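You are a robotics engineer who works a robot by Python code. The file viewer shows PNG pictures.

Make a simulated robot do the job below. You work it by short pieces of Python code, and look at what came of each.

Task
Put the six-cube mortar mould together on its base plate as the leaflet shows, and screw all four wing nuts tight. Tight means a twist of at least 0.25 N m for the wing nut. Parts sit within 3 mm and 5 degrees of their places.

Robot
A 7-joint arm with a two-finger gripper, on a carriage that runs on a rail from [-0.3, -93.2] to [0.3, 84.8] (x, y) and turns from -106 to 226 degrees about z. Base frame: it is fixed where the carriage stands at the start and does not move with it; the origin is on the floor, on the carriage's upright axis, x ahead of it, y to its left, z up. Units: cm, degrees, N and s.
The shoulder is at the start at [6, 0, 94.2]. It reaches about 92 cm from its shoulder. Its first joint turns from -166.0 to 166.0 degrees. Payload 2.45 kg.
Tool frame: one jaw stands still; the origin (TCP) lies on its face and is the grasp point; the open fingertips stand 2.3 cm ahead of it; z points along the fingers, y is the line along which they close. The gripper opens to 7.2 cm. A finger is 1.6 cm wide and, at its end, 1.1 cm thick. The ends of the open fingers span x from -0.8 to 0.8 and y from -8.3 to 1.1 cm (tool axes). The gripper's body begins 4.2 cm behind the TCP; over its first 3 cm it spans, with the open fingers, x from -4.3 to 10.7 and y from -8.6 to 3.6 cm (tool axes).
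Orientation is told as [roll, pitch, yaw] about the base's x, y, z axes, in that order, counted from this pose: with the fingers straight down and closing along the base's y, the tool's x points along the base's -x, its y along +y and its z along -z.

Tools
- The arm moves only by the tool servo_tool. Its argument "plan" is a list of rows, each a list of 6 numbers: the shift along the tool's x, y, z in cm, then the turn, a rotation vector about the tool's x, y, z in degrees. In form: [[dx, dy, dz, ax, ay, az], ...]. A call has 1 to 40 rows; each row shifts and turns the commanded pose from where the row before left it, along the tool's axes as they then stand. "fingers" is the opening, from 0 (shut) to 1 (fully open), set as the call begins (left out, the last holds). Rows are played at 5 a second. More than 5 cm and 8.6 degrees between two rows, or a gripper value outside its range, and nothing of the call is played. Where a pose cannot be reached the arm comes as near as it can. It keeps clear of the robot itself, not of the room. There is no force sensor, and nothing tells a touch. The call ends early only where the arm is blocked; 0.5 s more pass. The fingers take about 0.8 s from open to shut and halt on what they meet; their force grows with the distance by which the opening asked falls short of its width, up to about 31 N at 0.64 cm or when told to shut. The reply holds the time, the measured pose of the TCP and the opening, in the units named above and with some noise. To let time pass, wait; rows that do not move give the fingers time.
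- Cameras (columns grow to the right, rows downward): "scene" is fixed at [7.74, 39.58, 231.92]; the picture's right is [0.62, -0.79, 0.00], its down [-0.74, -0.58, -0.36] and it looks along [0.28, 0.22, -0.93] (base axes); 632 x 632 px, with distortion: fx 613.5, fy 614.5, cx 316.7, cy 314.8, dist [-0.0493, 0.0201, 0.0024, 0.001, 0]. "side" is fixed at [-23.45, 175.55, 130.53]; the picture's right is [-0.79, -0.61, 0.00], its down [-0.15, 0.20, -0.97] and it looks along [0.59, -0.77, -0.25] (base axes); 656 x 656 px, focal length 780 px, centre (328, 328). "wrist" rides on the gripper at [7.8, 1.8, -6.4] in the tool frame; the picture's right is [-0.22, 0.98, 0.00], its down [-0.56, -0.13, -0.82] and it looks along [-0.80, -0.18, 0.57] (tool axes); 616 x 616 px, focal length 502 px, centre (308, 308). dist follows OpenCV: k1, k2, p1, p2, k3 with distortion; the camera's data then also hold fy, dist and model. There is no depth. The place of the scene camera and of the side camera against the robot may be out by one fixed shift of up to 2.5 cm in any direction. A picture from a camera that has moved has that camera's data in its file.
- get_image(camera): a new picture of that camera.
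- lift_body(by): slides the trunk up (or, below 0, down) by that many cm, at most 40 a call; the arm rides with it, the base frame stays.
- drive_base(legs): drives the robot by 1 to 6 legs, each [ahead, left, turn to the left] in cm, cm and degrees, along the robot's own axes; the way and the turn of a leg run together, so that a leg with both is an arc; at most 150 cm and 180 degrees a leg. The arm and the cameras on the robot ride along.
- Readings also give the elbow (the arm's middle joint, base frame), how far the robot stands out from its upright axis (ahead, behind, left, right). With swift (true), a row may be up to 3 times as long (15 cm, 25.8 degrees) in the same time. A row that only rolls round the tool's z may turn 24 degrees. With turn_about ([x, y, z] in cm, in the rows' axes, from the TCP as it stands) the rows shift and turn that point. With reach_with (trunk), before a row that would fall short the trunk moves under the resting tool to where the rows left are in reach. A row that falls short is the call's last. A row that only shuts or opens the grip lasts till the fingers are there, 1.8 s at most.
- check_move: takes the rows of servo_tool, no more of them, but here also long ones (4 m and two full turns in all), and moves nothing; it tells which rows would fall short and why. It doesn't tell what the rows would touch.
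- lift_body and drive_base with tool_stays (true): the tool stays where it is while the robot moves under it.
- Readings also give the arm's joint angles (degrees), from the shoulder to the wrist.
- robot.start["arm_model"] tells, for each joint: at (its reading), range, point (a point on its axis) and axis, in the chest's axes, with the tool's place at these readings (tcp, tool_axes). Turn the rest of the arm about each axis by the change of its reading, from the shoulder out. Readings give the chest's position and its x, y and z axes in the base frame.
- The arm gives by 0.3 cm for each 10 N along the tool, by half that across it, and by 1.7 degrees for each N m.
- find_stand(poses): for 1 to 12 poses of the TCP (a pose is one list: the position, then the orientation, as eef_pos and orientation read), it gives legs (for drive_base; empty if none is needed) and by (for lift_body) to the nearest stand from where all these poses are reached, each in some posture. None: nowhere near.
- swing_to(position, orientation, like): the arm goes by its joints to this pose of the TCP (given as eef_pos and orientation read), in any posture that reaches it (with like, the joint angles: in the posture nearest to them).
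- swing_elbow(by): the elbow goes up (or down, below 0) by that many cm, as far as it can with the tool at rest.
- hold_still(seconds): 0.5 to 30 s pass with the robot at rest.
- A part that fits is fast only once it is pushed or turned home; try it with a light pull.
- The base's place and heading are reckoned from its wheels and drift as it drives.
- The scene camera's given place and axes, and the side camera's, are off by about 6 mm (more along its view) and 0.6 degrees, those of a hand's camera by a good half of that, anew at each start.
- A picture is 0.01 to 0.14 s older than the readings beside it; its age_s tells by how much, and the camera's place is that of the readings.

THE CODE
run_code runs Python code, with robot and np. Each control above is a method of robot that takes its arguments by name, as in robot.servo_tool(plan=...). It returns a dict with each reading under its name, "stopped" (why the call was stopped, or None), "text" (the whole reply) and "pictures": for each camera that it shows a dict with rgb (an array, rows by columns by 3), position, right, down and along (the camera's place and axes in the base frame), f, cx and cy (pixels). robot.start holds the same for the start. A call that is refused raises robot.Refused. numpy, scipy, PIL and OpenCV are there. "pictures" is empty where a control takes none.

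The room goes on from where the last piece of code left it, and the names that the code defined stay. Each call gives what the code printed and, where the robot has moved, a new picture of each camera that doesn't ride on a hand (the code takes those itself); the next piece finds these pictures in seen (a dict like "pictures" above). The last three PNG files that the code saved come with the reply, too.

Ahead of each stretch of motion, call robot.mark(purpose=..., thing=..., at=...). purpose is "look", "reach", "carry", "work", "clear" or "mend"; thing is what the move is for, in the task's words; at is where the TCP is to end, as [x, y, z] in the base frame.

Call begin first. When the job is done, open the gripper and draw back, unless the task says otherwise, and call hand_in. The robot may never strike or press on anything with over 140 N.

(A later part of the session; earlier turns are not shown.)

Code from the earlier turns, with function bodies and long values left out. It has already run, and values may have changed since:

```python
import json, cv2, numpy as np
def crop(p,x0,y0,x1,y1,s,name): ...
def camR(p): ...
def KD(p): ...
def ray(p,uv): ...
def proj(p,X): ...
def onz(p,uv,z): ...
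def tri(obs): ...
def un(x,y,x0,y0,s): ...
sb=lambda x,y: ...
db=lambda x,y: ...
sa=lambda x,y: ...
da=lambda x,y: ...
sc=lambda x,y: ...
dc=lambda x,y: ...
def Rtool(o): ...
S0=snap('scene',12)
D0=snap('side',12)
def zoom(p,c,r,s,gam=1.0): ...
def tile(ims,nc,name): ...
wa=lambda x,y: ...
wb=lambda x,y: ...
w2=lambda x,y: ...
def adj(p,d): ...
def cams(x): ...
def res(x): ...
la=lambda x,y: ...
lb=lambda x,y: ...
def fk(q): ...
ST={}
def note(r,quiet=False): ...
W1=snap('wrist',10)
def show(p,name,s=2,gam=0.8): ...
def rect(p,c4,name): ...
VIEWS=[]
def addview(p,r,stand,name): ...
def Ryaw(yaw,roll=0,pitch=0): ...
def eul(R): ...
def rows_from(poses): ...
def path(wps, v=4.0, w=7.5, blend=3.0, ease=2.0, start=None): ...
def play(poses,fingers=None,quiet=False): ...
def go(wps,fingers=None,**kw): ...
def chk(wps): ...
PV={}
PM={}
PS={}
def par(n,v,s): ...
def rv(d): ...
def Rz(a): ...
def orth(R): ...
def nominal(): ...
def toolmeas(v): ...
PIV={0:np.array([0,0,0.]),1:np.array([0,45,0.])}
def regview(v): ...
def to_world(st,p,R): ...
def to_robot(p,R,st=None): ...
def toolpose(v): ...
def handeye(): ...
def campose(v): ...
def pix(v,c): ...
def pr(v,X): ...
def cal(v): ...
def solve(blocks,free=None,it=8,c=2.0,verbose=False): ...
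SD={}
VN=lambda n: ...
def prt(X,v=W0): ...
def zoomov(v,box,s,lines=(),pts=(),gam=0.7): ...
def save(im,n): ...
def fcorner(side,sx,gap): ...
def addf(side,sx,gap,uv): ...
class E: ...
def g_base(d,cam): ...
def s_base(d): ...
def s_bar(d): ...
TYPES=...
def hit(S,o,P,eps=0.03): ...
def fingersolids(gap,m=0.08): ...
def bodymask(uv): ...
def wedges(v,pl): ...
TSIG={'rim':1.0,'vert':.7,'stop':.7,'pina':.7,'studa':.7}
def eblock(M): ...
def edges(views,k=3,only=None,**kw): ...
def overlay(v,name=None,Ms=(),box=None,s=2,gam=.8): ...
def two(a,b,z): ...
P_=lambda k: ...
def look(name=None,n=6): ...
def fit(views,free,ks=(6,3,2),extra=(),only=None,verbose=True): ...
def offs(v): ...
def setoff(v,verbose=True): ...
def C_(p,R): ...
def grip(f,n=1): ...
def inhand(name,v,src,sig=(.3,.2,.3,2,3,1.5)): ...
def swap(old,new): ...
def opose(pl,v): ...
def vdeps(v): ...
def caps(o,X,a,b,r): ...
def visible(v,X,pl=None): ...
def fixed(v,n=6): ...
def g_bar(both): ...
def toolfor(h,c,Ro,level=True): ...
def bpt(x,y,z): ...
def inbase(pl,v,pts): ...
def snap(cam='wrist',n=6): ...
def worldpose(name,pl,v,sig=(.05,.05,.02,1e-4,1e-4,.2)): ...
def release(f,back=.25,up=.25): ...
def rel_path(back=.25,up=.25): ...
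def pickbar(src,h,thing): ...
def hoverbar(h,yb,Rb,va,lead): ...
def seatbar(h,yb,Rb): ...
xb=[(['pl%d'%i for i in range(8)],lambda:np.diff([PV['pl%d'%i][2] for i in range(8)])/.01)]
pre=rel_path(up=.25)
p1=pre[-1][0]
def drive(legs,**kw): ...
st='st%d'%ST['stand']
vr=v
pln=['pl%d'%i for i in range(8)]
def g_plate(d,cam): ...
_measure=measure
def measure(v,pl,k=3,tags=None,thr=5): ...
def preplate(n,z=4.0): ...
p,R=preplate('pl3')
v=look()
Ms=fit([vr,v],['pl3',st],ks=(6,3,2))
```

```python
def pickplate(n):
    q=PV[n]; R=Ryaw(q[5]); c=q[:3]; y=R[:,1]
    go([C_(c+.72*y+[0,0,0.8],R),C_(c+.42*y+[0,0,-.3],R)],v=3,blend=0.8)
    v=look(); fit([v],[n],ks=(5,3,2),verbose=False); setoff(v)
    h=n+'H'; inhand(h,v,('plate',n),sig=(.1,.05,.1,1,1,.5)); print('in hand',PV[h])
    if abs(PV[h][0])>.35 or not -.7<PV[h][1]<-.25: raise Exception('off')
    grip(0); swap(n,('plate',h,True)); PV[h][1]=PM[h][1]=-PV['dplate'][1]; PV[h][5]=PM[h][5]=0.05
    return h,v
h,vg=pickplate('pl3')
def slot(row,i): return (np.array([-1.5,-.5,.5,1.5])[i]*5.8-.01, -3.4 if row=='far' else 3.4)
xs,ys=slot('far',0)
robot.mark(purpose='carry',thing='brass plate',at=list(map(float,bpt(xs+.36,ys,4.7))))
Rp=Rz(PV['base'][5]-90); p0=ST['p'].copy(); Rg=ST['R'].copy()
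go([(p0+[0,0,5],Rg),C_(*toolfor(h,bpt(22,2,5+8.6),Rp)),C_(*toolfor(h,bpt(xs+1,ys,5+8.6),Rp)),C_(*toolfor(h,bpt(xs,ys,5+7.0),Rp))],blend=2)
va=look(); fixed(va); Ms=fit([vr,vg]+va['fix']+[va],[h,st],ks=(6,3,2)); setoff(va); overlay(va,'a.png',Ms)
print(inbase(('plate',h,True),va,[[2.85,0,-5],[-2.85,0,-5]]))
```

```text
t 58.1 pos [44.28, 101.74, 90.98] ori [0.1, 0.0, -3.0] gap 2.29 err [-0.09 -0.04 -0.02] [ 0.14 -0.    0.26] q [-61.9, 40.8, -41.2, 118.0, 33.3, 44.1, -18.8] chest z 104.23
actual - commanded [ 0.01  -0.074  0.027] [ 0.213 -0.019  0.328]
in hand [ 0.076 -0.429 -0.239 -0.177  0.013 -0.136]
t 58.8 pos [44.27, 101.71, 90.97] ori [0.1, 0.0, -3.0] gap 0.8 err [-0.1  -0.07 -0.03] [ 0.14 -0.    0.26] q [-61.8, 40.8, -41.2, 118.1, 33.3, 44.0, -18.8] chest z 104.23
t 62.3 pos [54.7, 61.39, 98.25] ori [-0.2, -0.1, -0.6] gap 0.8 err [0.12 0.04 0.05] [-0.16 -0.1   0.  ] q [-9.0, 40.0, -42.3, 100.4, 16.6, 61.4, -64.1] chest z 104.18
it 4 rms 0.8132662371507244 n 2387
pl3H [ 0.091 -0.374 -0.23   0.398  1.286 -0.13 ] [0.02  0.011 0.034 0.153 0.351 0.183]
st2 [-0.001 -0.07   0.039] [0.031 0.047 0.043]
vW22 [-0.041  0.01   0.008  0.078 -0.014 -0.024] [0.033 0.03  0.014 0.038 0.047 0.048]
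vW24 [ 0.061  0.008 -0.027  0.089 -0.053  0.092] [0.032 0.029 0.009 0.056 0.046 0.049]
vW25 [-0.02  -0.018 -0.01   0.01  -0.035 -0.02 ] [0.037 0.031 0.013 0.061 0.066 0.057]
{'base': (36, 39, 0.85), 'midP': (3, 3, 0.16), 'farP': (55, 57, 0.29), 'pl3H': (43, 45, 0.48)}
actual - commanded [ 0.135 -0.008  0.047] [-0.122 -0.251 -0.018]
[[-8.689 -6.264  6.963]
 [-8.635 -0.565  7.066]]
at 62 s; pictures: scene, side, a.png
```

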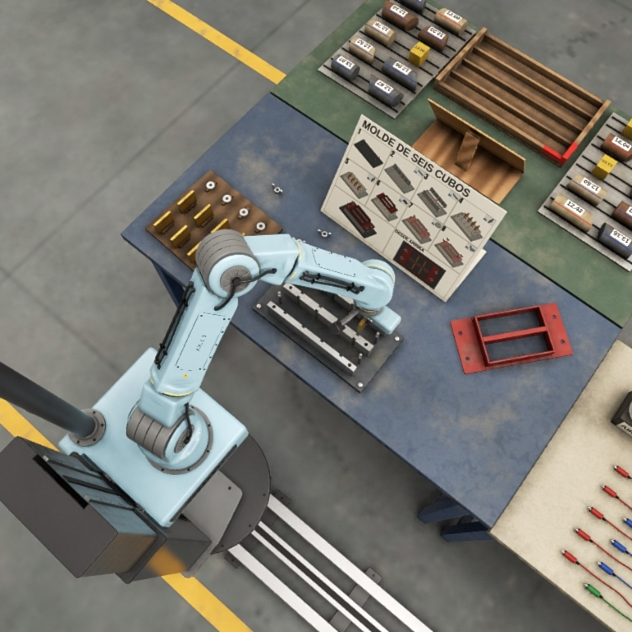

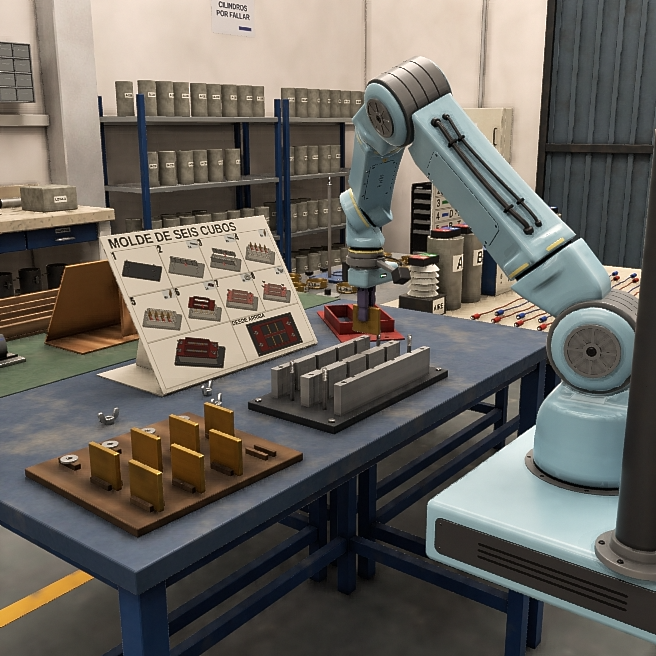

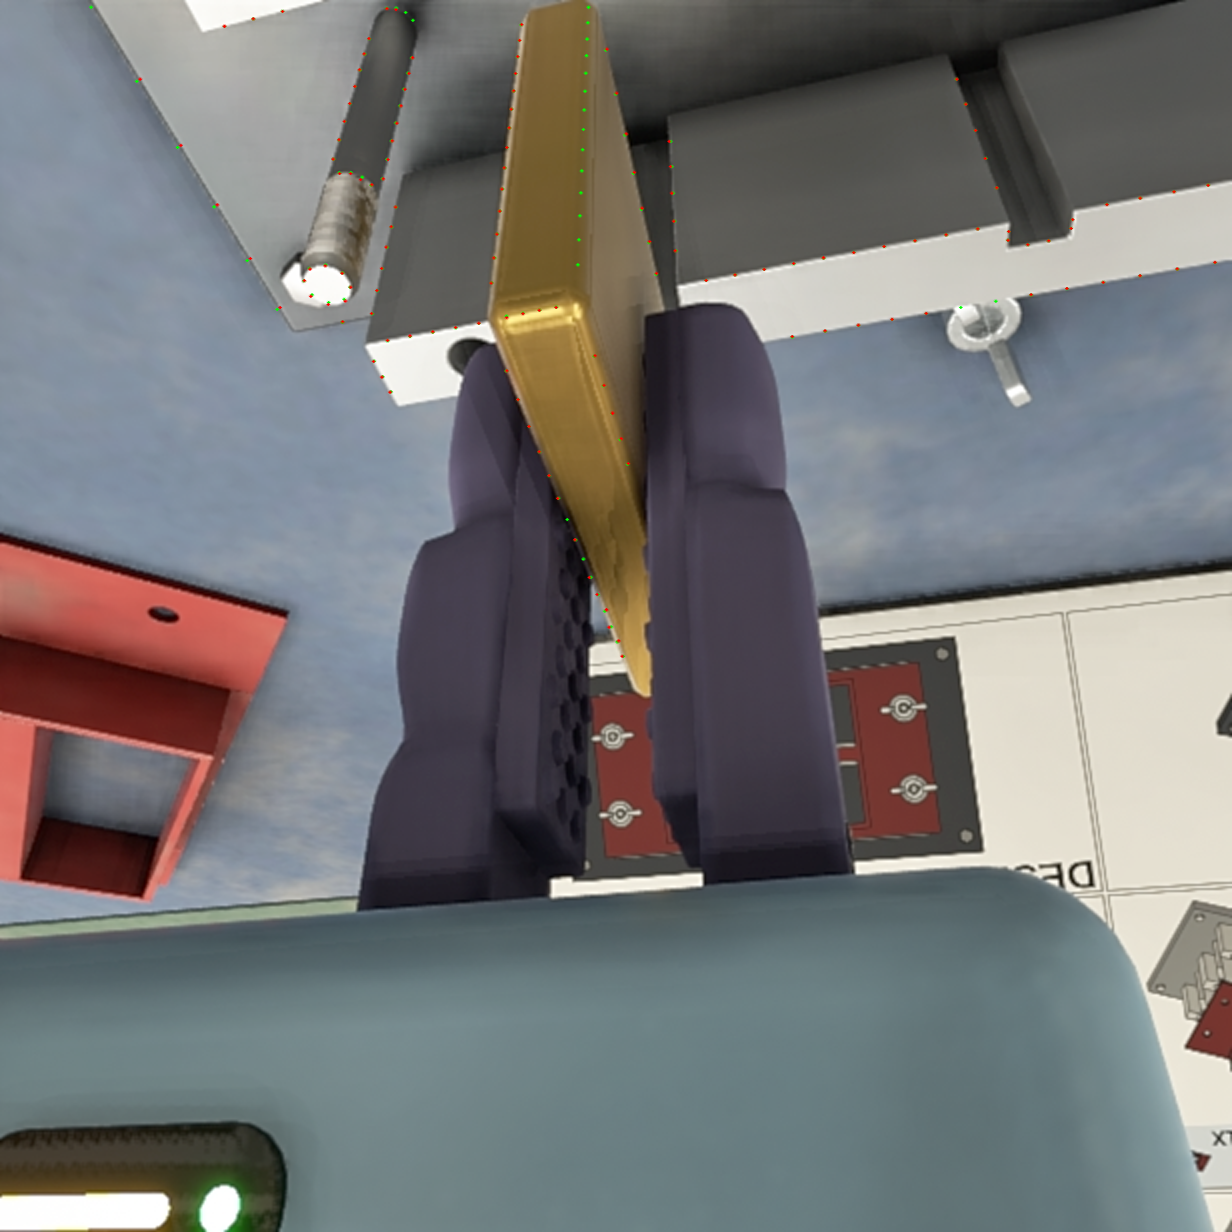

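```python
def g_plate(d,cam):
    L,W,H,c,th=d; e=E(); ex,ey,ez=np.eye(3)
    def edge(a,b,n1,n2,n,tag,both=None,m=1):
        a=np.array(a,float)-c*(n1+n2); b=np.array(b,float)-c*(n1+n2); w_=cam-(a+b)/2; u1,u2=n1@w_,n2@w_
        ph=np.arctan2(u2,u1); dl=np.arccos(c/np.hypot(u1,u2)); an=[x for x in ((ph+dl+np.pi)%(2*np.pi)-np.pi,(ph-dl+np.pi)%(2*np.pi)-np.pi) if -.001<=x<=np.pi/2+.001]
        if an: x=an[0]
        elif u1>0 and u2>0 and both: x=th; tag=both
        else: x=np.pi/4; tag='x'
        o=c*(np.cos(x)*n1+np.sin(x)*n2); e.line(a+o,b+o,n,0,tag,m=m)
    for s in (1,-1):
        edge([L-.2,s*W,0],[-L+.2,s*W,0],s*ey,ez,16,'top','pin_'); edge([s*L,W-.13,0],[s*L,-W+.13,0],s*ex,ez,4,'pend','pin_',.5)
        edge([L-.2,s*W,-H],[-L+.2,s*W,-H],s*ey,-ez,10,'pbot'); edge([s*L,W-.13,-H],[s*L,-W+.13,-H],s*ex,-ez,4,'pbot',None,.5)
        for t in (1,-1): edge([s*L,t*W,-.2],[s*L,t*W,-H+.2],s*ex,t*ey,14,'pvert')
    return e.out()
TYPES['plate']=(g_plate,TYPES['plate'][1],['dplate']); TSIG.update(pin_=1.2,pbot=.5)
par('dplate',[2.89,.4,5.0,.13,.6],[.1,.01,.03,.04,.3])
PV[h][:]=[.076,-.39,-.26,.01,.01,0.05]; PM[h]=PV[h].copy(); PS[h]=np.array([.1,.03,.1,.5,.2,.3])
vp=VIEWS[23]
for k in (3,3,2):
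    Ms=edges([vr,vp,vg,va],k); Mf=edges([W1,S0,D0],k,only=['plate']); solve([eblock(M) for M in Ms]+[eblock(M)[:2]+(.1,) for M in Mf]+xb,free=['dplate',st,h]+['v'+x['name'] for x in (vr,vp,vg,va)]+pln,it=4,verbose=True)
for n in ['dplate',st,h]+pln+['v'+x['name'] for x in (vr,vp,vg,va)]: print(n,PV[n],SD[n])
inhand('tmp',vg,('plate','pl3')); print('before closing',PV['tmp'])
print(inbase(('plate',h,True),va,[[2.85,0,-5],[-2.85,0,-5]]))
tile([overlay(va,None,Ms,box=(230,-5,350,185),s=6),overlay(va,None,Ms,box=(240,175,360,365),s=6)],2,'a.png')
tile([overlay(vp,None,Ms,box=(220,-5,340,235),s=5),overlay(vp,None,Ms,box=(460,120,580,360),s=5)],2,'b.png')
```

```text
it 3 rms 0.992337953033307 n 1996
it 3 rms 1.0272882380126511 n 2000
it 3 rms 0.7532417275972152 n 1969
dplate [2.878 0.397 5.006 0.152 0.841] [0.009 0.005 0.03  0.023 0.043]
st2 [ 0.02  -0.03   0.027] [0.029 0.052 0.049]
pl3H [ 0.098 -0.357 -0.268  0.014  0.104  0.041] [0.032 0.015 0.048 0.125 0.18  0.135]
pl0 [ 45.337 120.444  91.265   0.      0.     -3.576] [0.027 0.023 0.013 0.    0.    0.529]
pl1 [ 44.988 114.061  91.266   0.      0.     -3.532] [0.022 0.017 0.012 0.    0.    0.319]
pl2 [ 44.63  107.69   91.267   0.      0.     -3.211] [0.02  0.013 0.011 0.    0.    0.131]
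pl3 [ 44.289 101.295  91.262   0.      0.     -3.115] [0.018 0.013 0.011 0.    0.    0.106]
pl4 [ 53.841 119.985  91.262   0.      0.     -2.81 ] [0.025 0.023 0.011 0.    0.    0.334]
pl5 [ 53.516 113.592  91.263   0.      0.     -3.246] [0.026 0.026 0.012 0.    0.    0.633]
pl6 [ 53.141 107.226  91.263   0.      0.     -3.108] [0.024 0.013 0.012 0.    0.    0.099]
pl7 [ 52.784 100.832  91.263   0.      0.     -3.544] [0.027 0.013 0.014 0.    0.    0.219]
vW22 [-0.02   0.021 -0.015  0.029  0.002  0.005] [0.032 0.028 0.028 0.058 0.063 0.056]
vW23 [-0.012  0.011  0.012 -0.039 -0.     0.041] [0.028 0.026 0.016 0.043 0.062 0.044]
vW24 [ 0.071  0.006 -0.007 -0.022  0.001  0.071] [0.028 0.026 0.015 0.059 0.062 0.05 ]
vW25 [-0.04  -0.039 -0.003 -0.026 -0.017 -0.025] [0.036 0.029 0.013 0.063 0.068 0.059]
before closing [ 0.08  -0.427 -0.211 -0.066 -0.035 -0.205]
[[-8.693 -6.357  7.066]
 [-8.654 -0.657  7.053]]
at 62 s; pictures: a.png, b.png
```

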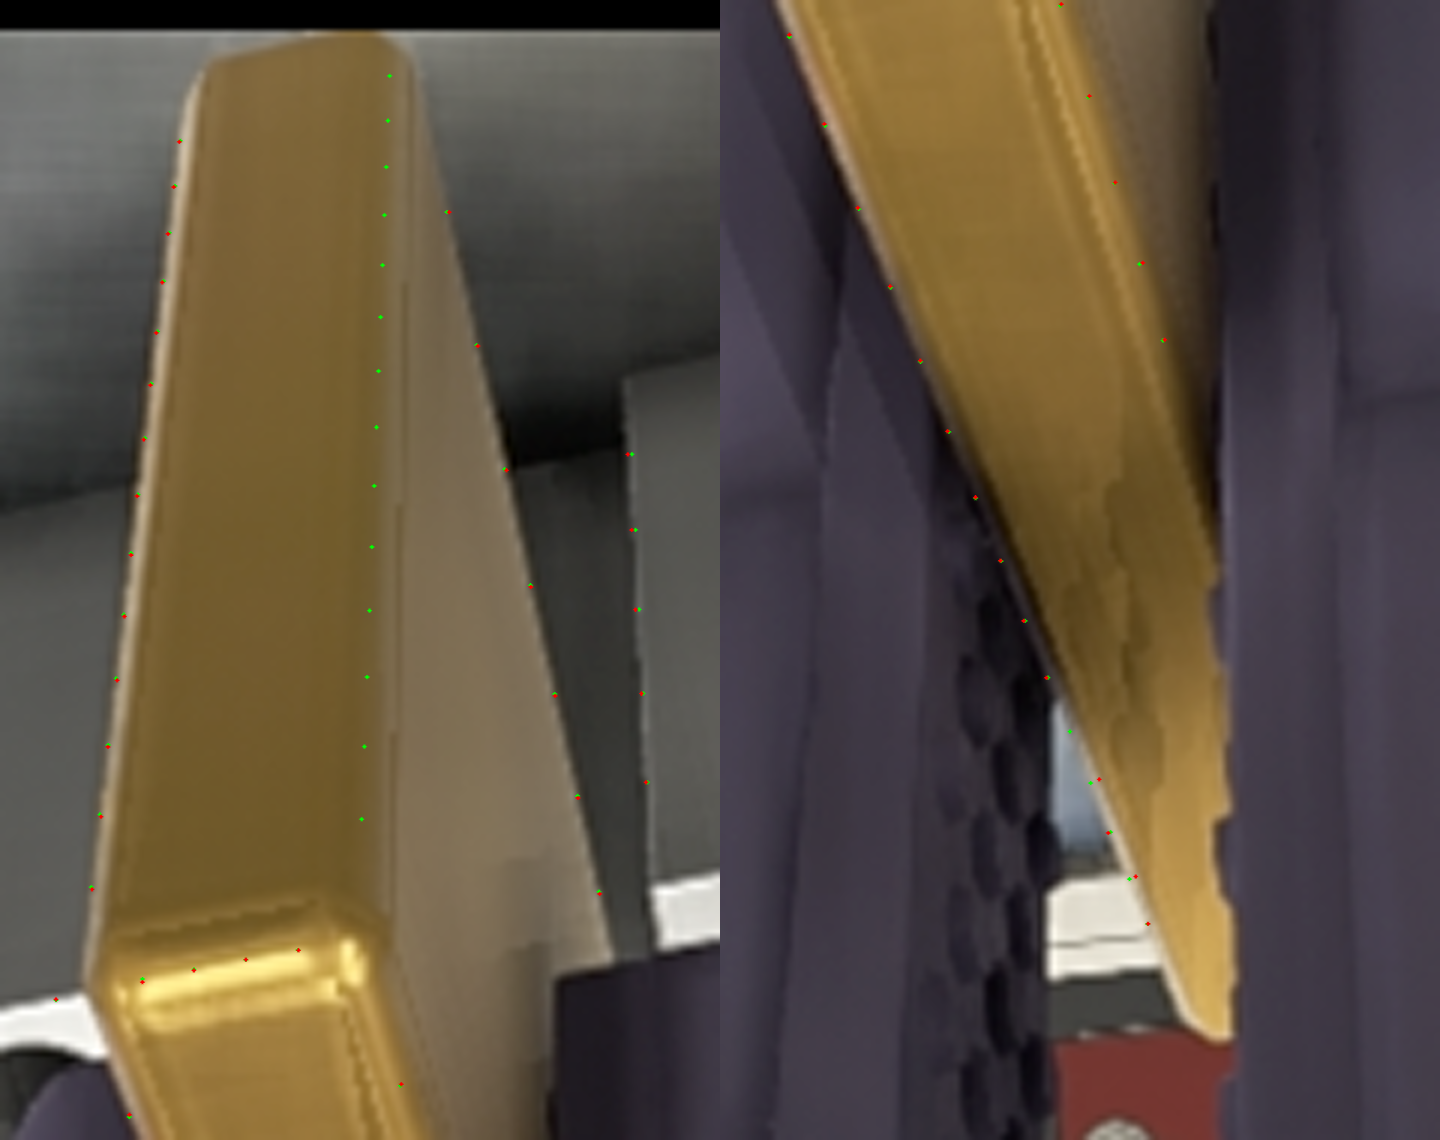

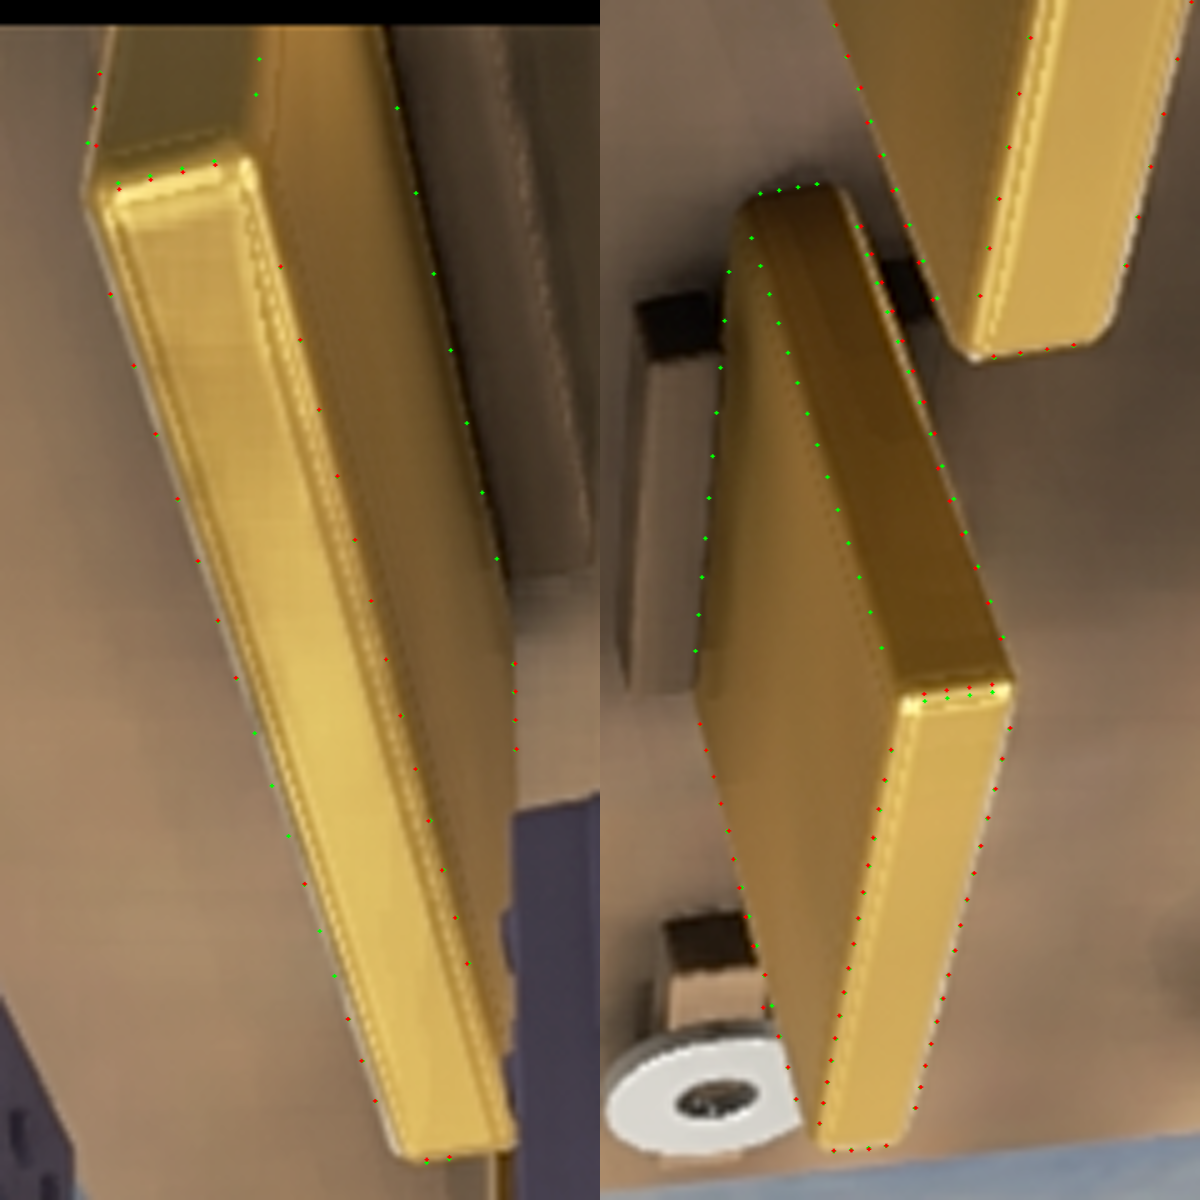

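```python
PM[h]=np.array([.08,-.388,-.215,0.01,0.01,.05]); PS[h]=np.array([.05,.008,.04,.4,.15,.2])
for n in pln: PM[n]=PV[n].copy()
Ms=fit([vr,vp,vg,va],[h,st,'pl3'],ks=(2,2)); setoff(va)
def perr(h,v,xs,ys):
    e=inbase(('plate',h,True),v,[[2.88,0,-5],[-2.88,0,-5]]); s=np.sign(e[0,1]-e[1,1])
    return e-[[xs,ys+s*2.88,0],[xs,ys-s*2.88,0]]
print(perr(h,va,xs,ys))
go([C_(*toolfor(h,bpt(xs,ys,5+5.25),Rp))],v=1,ease=1)
v=look(); Ms=fit([va,v],[h],ks=(4,2)); setoff(v); overlay(v,'a.png',Ms); print(perr(h,v,xs,ys))
```

```text
it 4 rms 0.776365915944465 n 814
it 4 rms 0.7849937155619556 n 809
pl3H [ 0.055 -0.379 -0.198  0.141  0.125  0.076] [0.017 0.006 0.022 0.091 0.135 0.119]
st2 [ 0.022 -0.019  0.018] [0.027 0.043 0.04 ]
pl3 [ 44.307 101.297  91.239   0.      0.     -3.121] [0.017 0.008 0.019 0.    0.    0.099]
vW22 [-0.025  0.016 -0.013  0.028  0.005  0.017] [0.03  0.027 0.016 0.043 0.053 0.046]
vW23 [-0.01   0.014  0.002 -0.053 -0.018  0.033] [0.027 0.026 0.014 0.035 0.059 0.042]
vW24 [ 0.074  0.01  -0.014 -0.027 -0.01   0.06 ] [0.028 0.026 0.012 0.059 0.061 0.049]
vW25 [-0.039 -0.04  -0.003 -0.029 -0.016 -0.02 ] [0.034 0.028 0.013 0.062 0.068 0.057]
{'base': (37, 39, 0.8), 'midP': (3, 3, 0.15), 'farP': (55, 57, 0.3), 'pl3H': (39, 39, 0.48)}
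actual - commanded [ 0.117 -0.03   0.055] [-0.161 -0.232 -0.017]
[[ 0.008 -0.148  6.994]
 [ 0.043 -0.148  6.984]]
t 63.3 pos [54.47, 61.29, 96.41] ori [0.2, 0.0, -0.2] gap 0.8 err [ 0.03 -0.03 -0.05] [ 0.18 -0.11  0.05] q [-8.0, 41.2, -40.9, 101.4, 18.3, 59.1, -64.8] chest z 104.18
it 4 rms 0.8716034969133237 n 265
pl3H [ 0.058 -0.377 -0.204  0.138  0.172  0.071] [0.014 0.006 0.02  0.071 0.127 0.099]
vW25 [-0.039 -0.04  -0.003 -0.029 -0.017 -0.02 ] [0.012 0.013 0.013 0.061 0.068 0.05 ]
vW26 [ 0.038 -0.04  -0.007 -0.027 -0.024 -0.015] [0.009 0.01  0.011 0.06  0.067 0.047]
{'base': (31, 36, 1.03), 'midP': (15, 20, 0.63), 'farP': (46, 46, 0.33), 'pl3H': (39, 39, 0.39)}
actual - commanded [ 0.053 -0.047  0.036] [ 0.133 -0.117  0.073]
[[0.014 0.08  5.228]
 [0.005 0.08  5.244]]
at 63 s; pictures: scene, side, a.png
```

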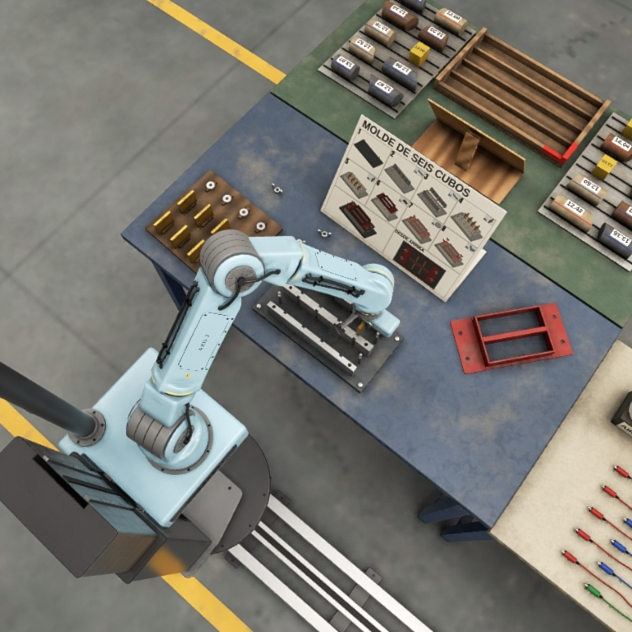

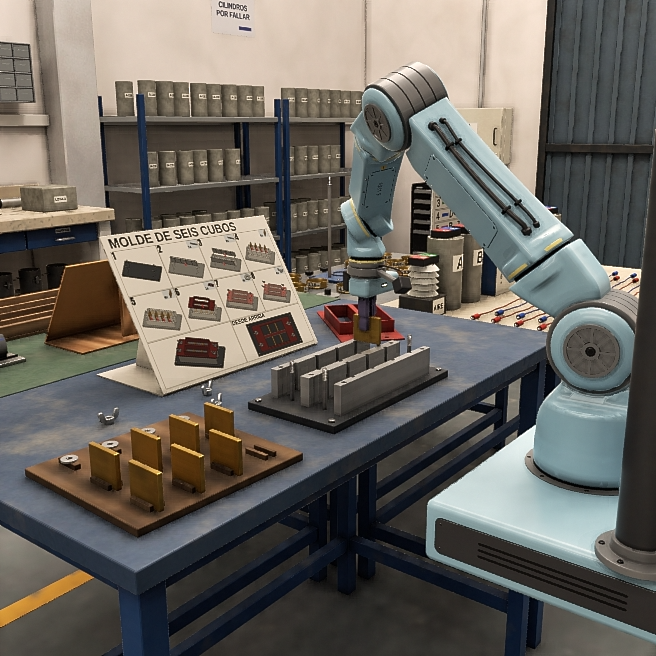

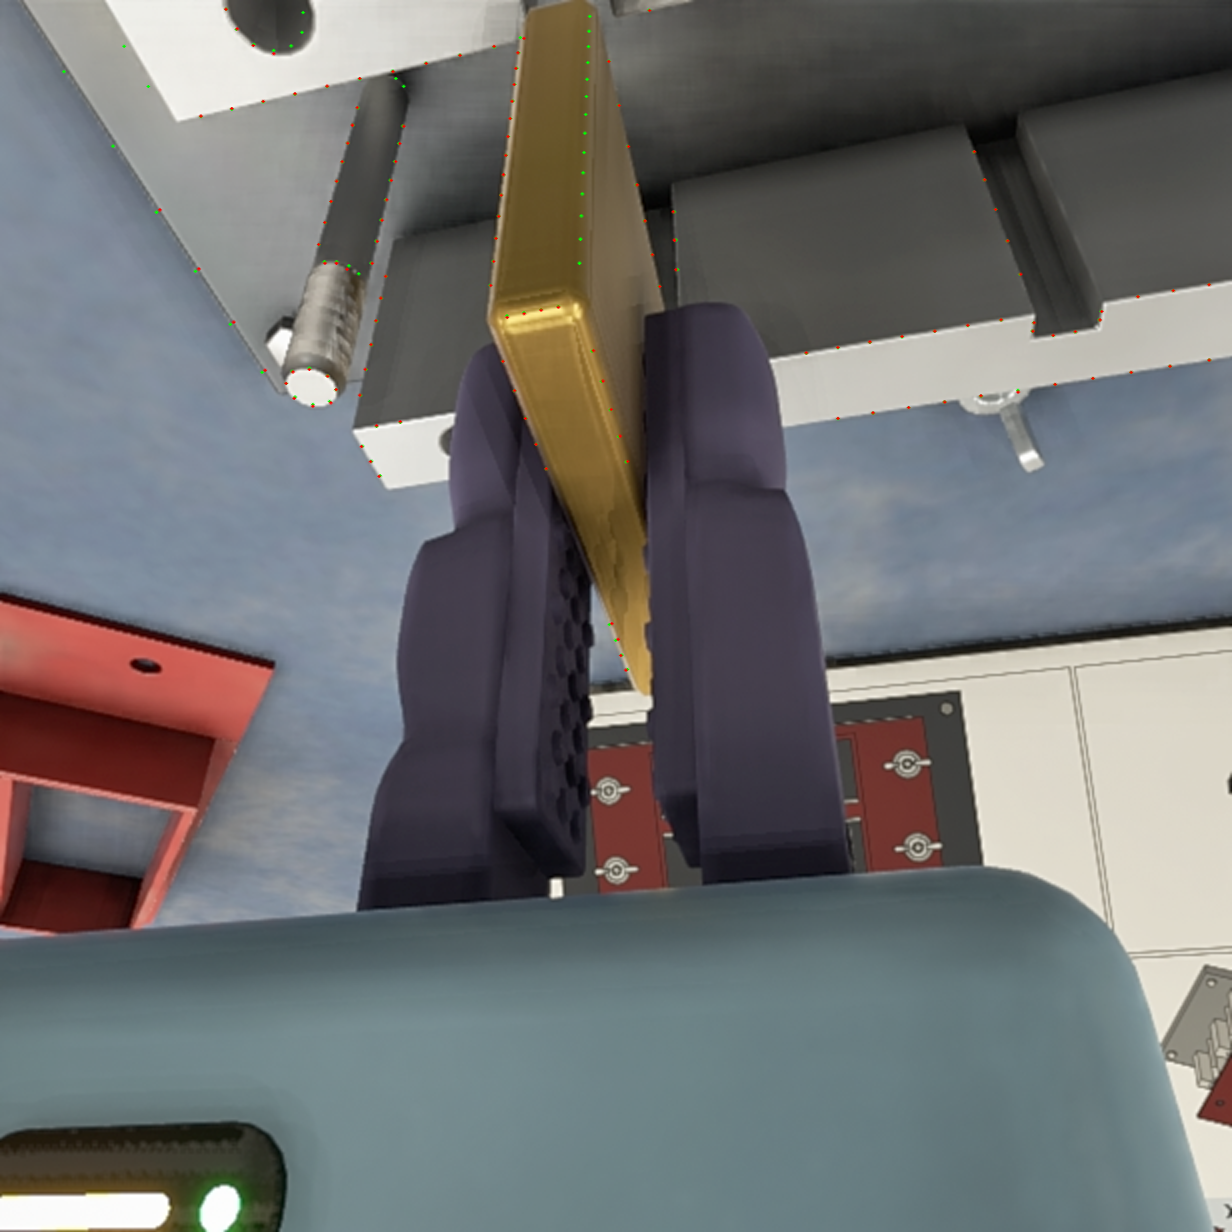

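```python
for n in ('midP','farP','nearP'): PS[n]=np.array([.06,.06,.01,1e-4,1e-4,.2])
vs=[VIEWS[i] for i in (2,3,5,6,8,9,12,13,15,18,19,21)]+[vp,va,v]
for k in (6,3,2):
    Ms=edges(vs,k,only=['base','mid','side']); solve([eblock(M) for M in Ms],free=['midP','farP','nearP',st,'dbar','dbase','midH','sNH','sFH','mid1']+['v'+x['name'] for x in vs],it=4,verbose=True)
for n in ['dbar','dbase',st,'v'+va['name'],'v'+v['name']]: print(n,PV[n],SD[n])
for n,t_ in (('midP','mid'),('farP','side'),('nearP','side')): print(n,inbase((t_,n),v,[[11.8,0,0],[-11.8,0,0]]).ravel())
overlay(v,'a.png',Ms,box=(0,0,400,260),s=4); print(perr(h,v,xs,ys))
```

```text
it 3 rms 0.7440510922322786 n 1804
it 3 rms 0.6798329402522869 n 1793
it 3 rms 0.6624537402710597 n 1790
dbar [13.48  11.805  0.437  5.804  0.444  0.445  5.   ] [0.011 0.01  0.004 0.007 0.002 0.003 0.   ]
dbase [17.45   8.881  1.3   11.803  6.606  0.387  1.5   12.602  3.404  0.368  6.953  4.918] [0.015 0.01  0.01  0.012 0.006 0.004 0.01  0.008 0.003 0.002 0.012 0.012]
st2 [ 0.007 -0.135  0.087] [0.039 0.078 0.073]
vW25 [-0.042 -0.009 -0.031 -0.017 -0.01  -0.003] [0.034 0.033 0.018 0.065 0.069 0.066]
vW26 [ 0.03  -0.006 -0.021 -0.039 -0.019  0.017] [0.033 0.033 0.016 0.063 0.07  0.065]
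midP [ 11.844   0.019   4.997 -11.756   0.001   4.997]
farP [ 11.762  -6.557   5.001 -11.838  -6.581   5.001]
nearP [-11.82   6.6    5.    11.78   6.6    5.  ]
[[ 0.002  0.081  5.213]
 [-0.017  0.081  5.23 ]]
at 63 s; pictures: a.png
```

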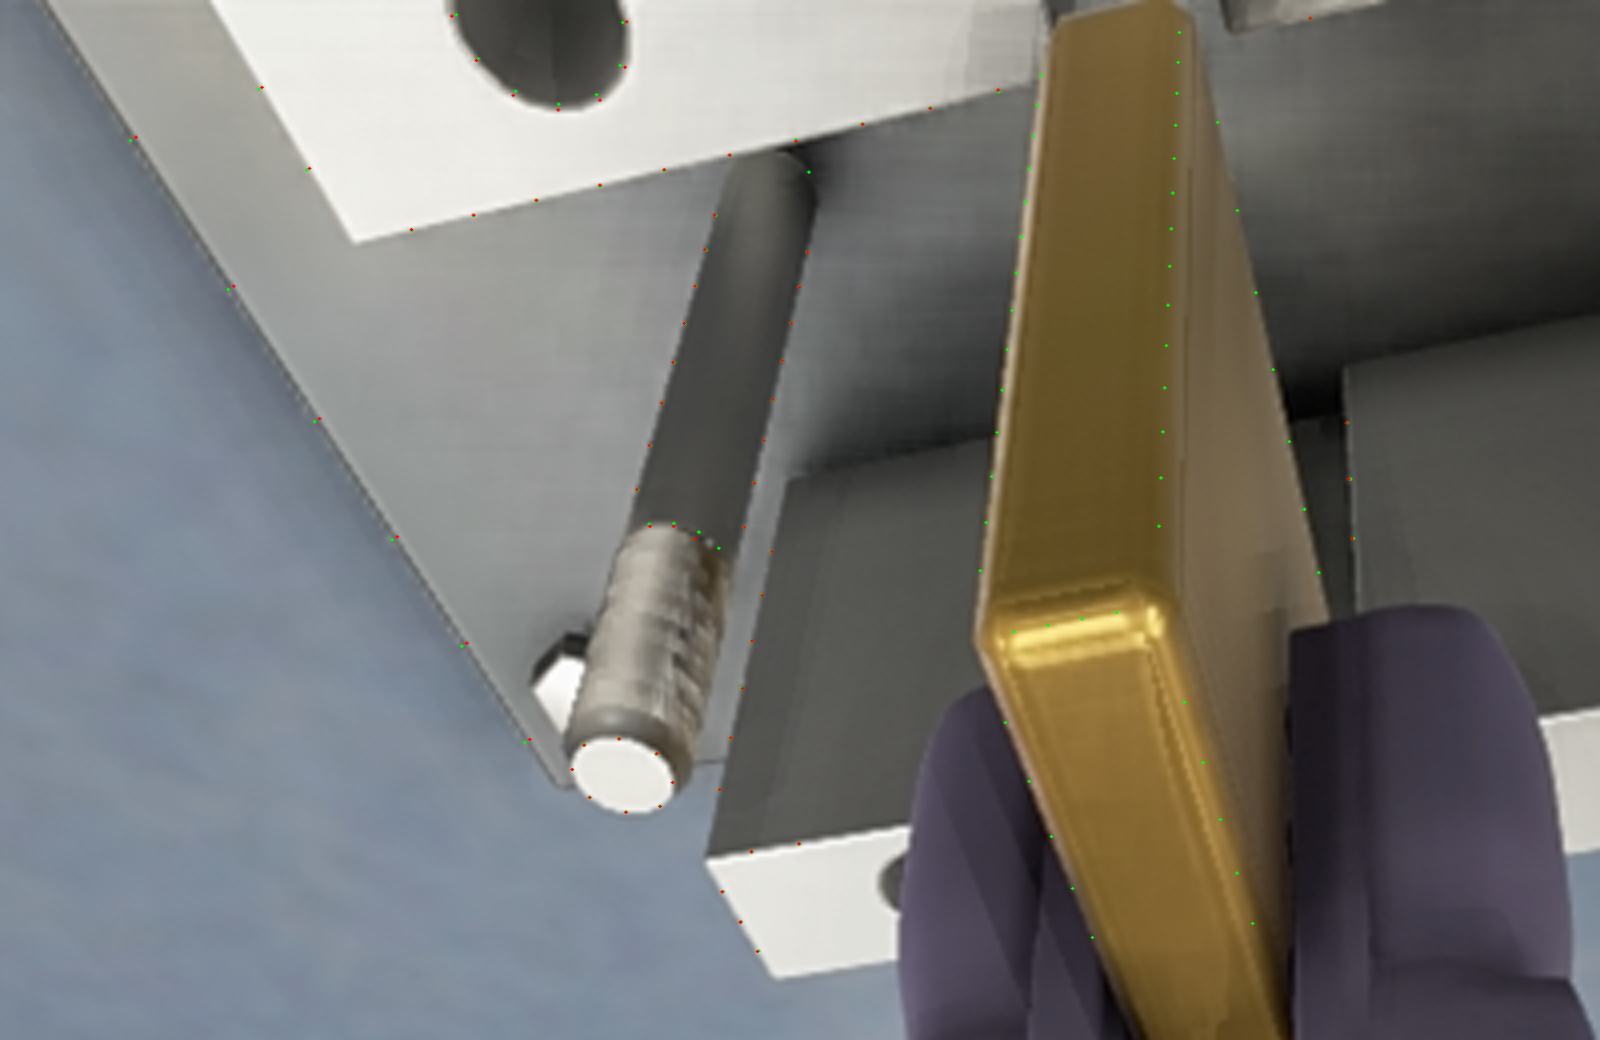

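```python
for n in ('midP','farP','nearP'): PM[n]=PV[n].copy(); PS[n]=np.array([.03,.03,.01,1e-4,1e-4,.1])
def slotpose(row,i):
    g=np.array([-1.5,-.5,.5,1.5])[i]*5.8; s=-1 if row=='far' else 1
    c,R=opose(('mid','midP'),None); a=c+R@[g,s*.45,0]
    c,R=opose(('side',row+'P'),None); b=c+R@[g*-s,.25,0]
    d=(b-a)*-s; return (a+b)/2,Rz(np.degrees(np.arctan2(d[1],d[0])))
def perr(h,v,sp):
    c,R=opose(('plate',h,True),v); X=np.array([[2.88,0,-5],[-2.88,0,-5]])@R.T+c
    return (X-sp[0])@sp[1]-[[2.88,0,-5],[-2.88,0,-5]]
sp=slotpose('far',0); setoff(v); print(sp[0],perr(h,v,sp))
up=lambda z:np.array([0,0,z])
go([C_(*toolfor(h,sp[0]+up(5.05),sp[1])),C_(*toolfor(h,sp[0]+up(4.3),sp[1]))],v=.35,ease=1,blend=0)
v=look(); Ms=fit([v],[h],ks=(6,3,2)); print(offs(v)[0]); overlay(v,'a.png',Ms); print(perr(h,v,sp))
```

```text
actual - commanded [ 0.045 -0.012  0.022] [ 0.12  -0.113  0.105]
[54.511 60.925 91.461] [[-0.069  0.028  5.214]
 [-0.068 -0.071  5.231]]
t 64.4 pos [54.52, 61.3, 95.67] ori [-0.3, -0.3, -1.0] gap 0.8 err [ 0.02 -0.06  0.14] [-0.04 -0.24  0.24] q [-8.0, 41.9, -40.7, 102.1, 19.8, 57.3, -64.1] chest z 104.18
it 4 rms 1.09393103325619 n 144
pl3H [ 0.049 -0.379 -0.193  0.178  0.094  0.145] [0.017 0.007 0.022 0.097 0.137 0.127]
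vW27 [ 0.017  0.031 -0.043  0.04  -0.073 -0.015] [0.007 0.009 0.009 0.055 0.063 0.04 ]
{'base': (34, 34, 0.56), 'midP': (32, 32, 0.75), 'farP': (41, 41, 0.19), 'pl3H': (37, 37, 0.5)}
[ 0.006 -0.025  0.122]
[[-0.009 -0.012  4.402]
 [-0.009 -0.034  4.378]]
at 64 s; pictures: scene, side, a.png
```

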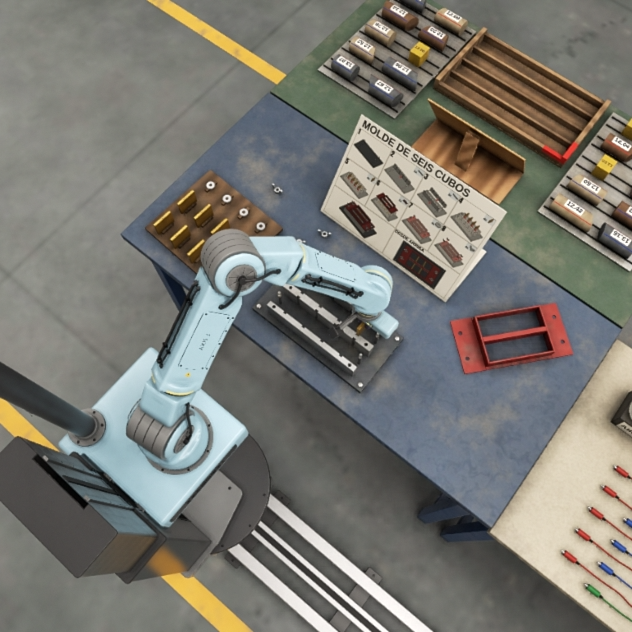

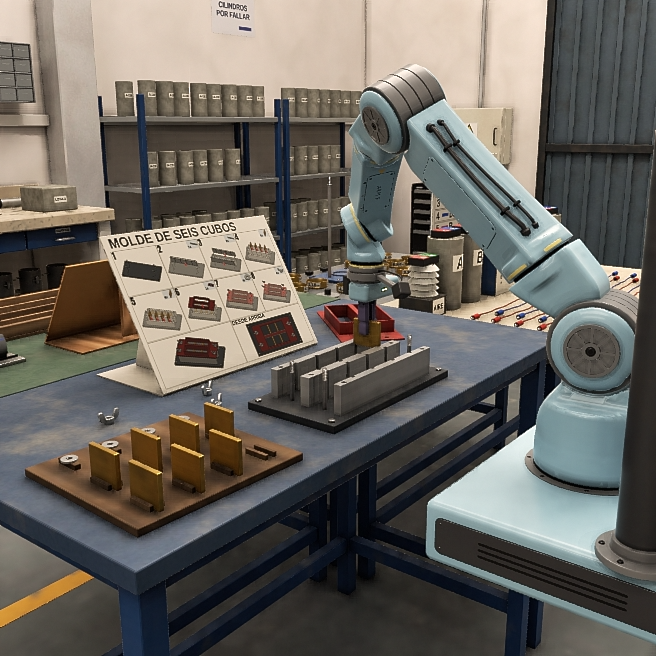

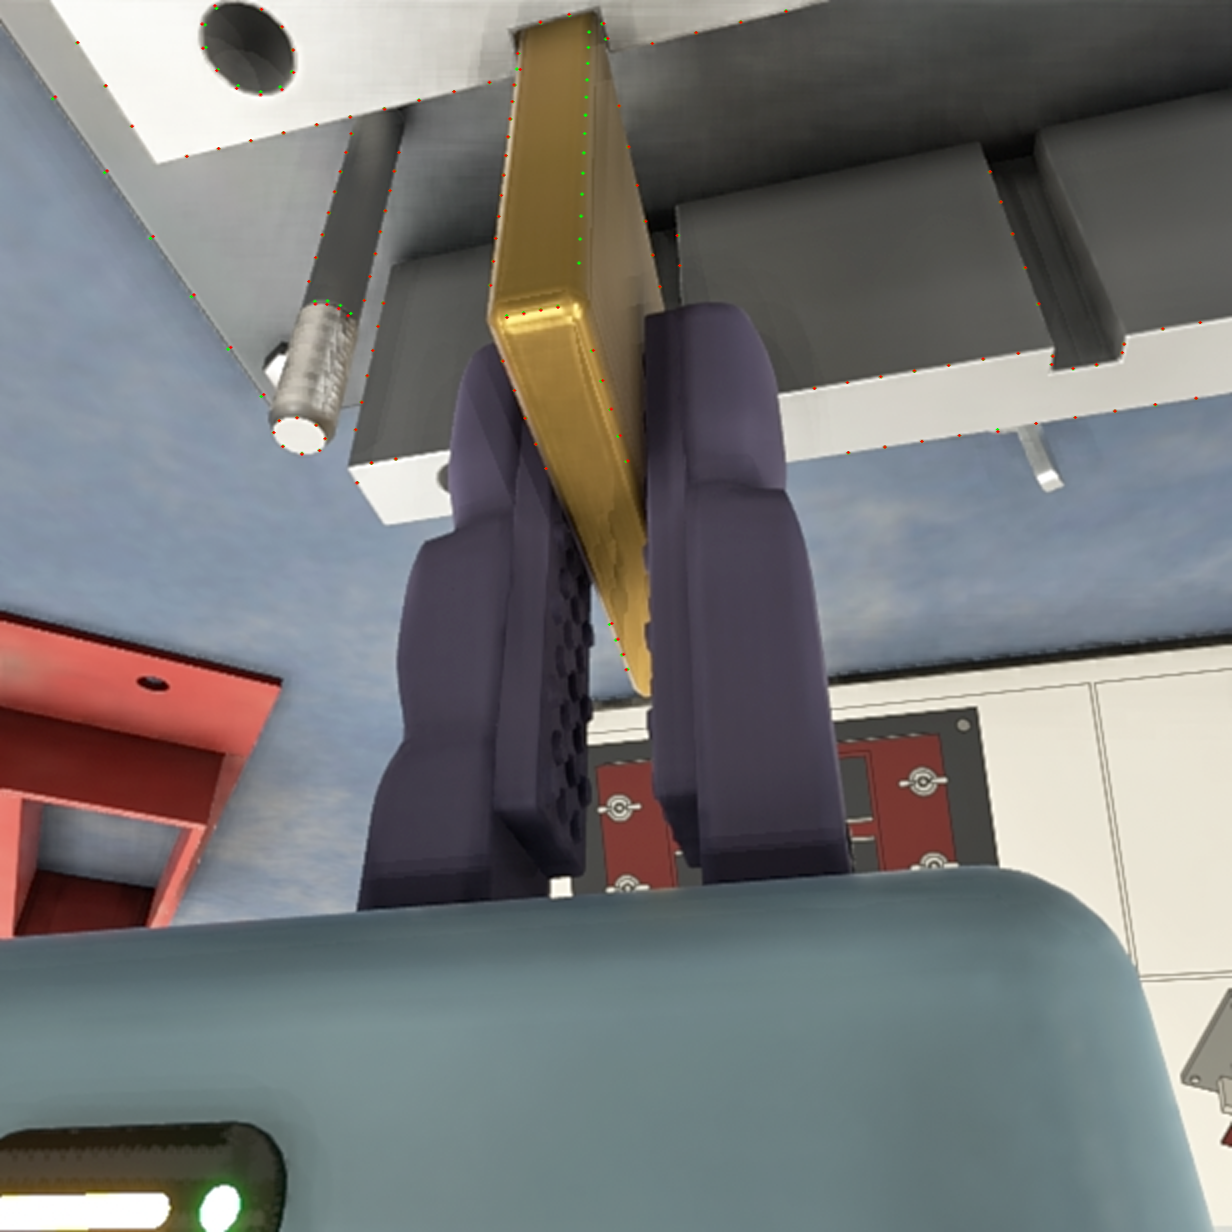

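```python
go([C_(*toolfor(h,sp[0]+up(-.25),sp[1]))],v=1.0,ease=1.5)
v=look(); Ms=fit([v],[h,'midP','farP'],ks=(8,4,2)); print(offs(v)[0]); overlay(v,'a.png',Ms); print(perr(h,v,sp))
```

```text
t 65.9 pos [54.63, 61.35, 91.23] ori [0.0, -0.2, -1.1] gap 0.8 err [ 0.14 -0.02  0.24] [ 0.3  -0.22  0.21] q [-6.7, 46.1, -38.8, 103.3, 25.9, 52.2, -66.1] chest z 104.14
it 3 rms 0.9723046456217942 n 120
pl3H [ 0.08  -0.386 -0.208 -0.009 -0.015 -0.108] [0.05  0.007 0.023 0.397 0.147 0.124]
midP [51.139 69.673 91.458  0.     0.    89.973] [0.017 0.012 0.008 0.    0.    0.061]
farP [57.719 69.575 91.462  0.     0.    89.887] [0.018 0.014 0.008 0.    0.    0.086]
vW28 [ 0.011 -0.019 -0.013 -0.005 -0.009 -0.069] [0.014 0.011 0.009 0.056 0.068 0.06 ]
{'base': (21, 24, 0.45), 'midP': (56, 56, 0.69), 'farP': (31, 31, 0.1), 'pl3H': (12, 12, 0.42)}
[ 0.051 -0.047  0.243]
[[-0.005 -0.061 -0.003]
 [-0.004 -0.045 -0.025]]
at 66 s; pictures: scene, side, a.png
```

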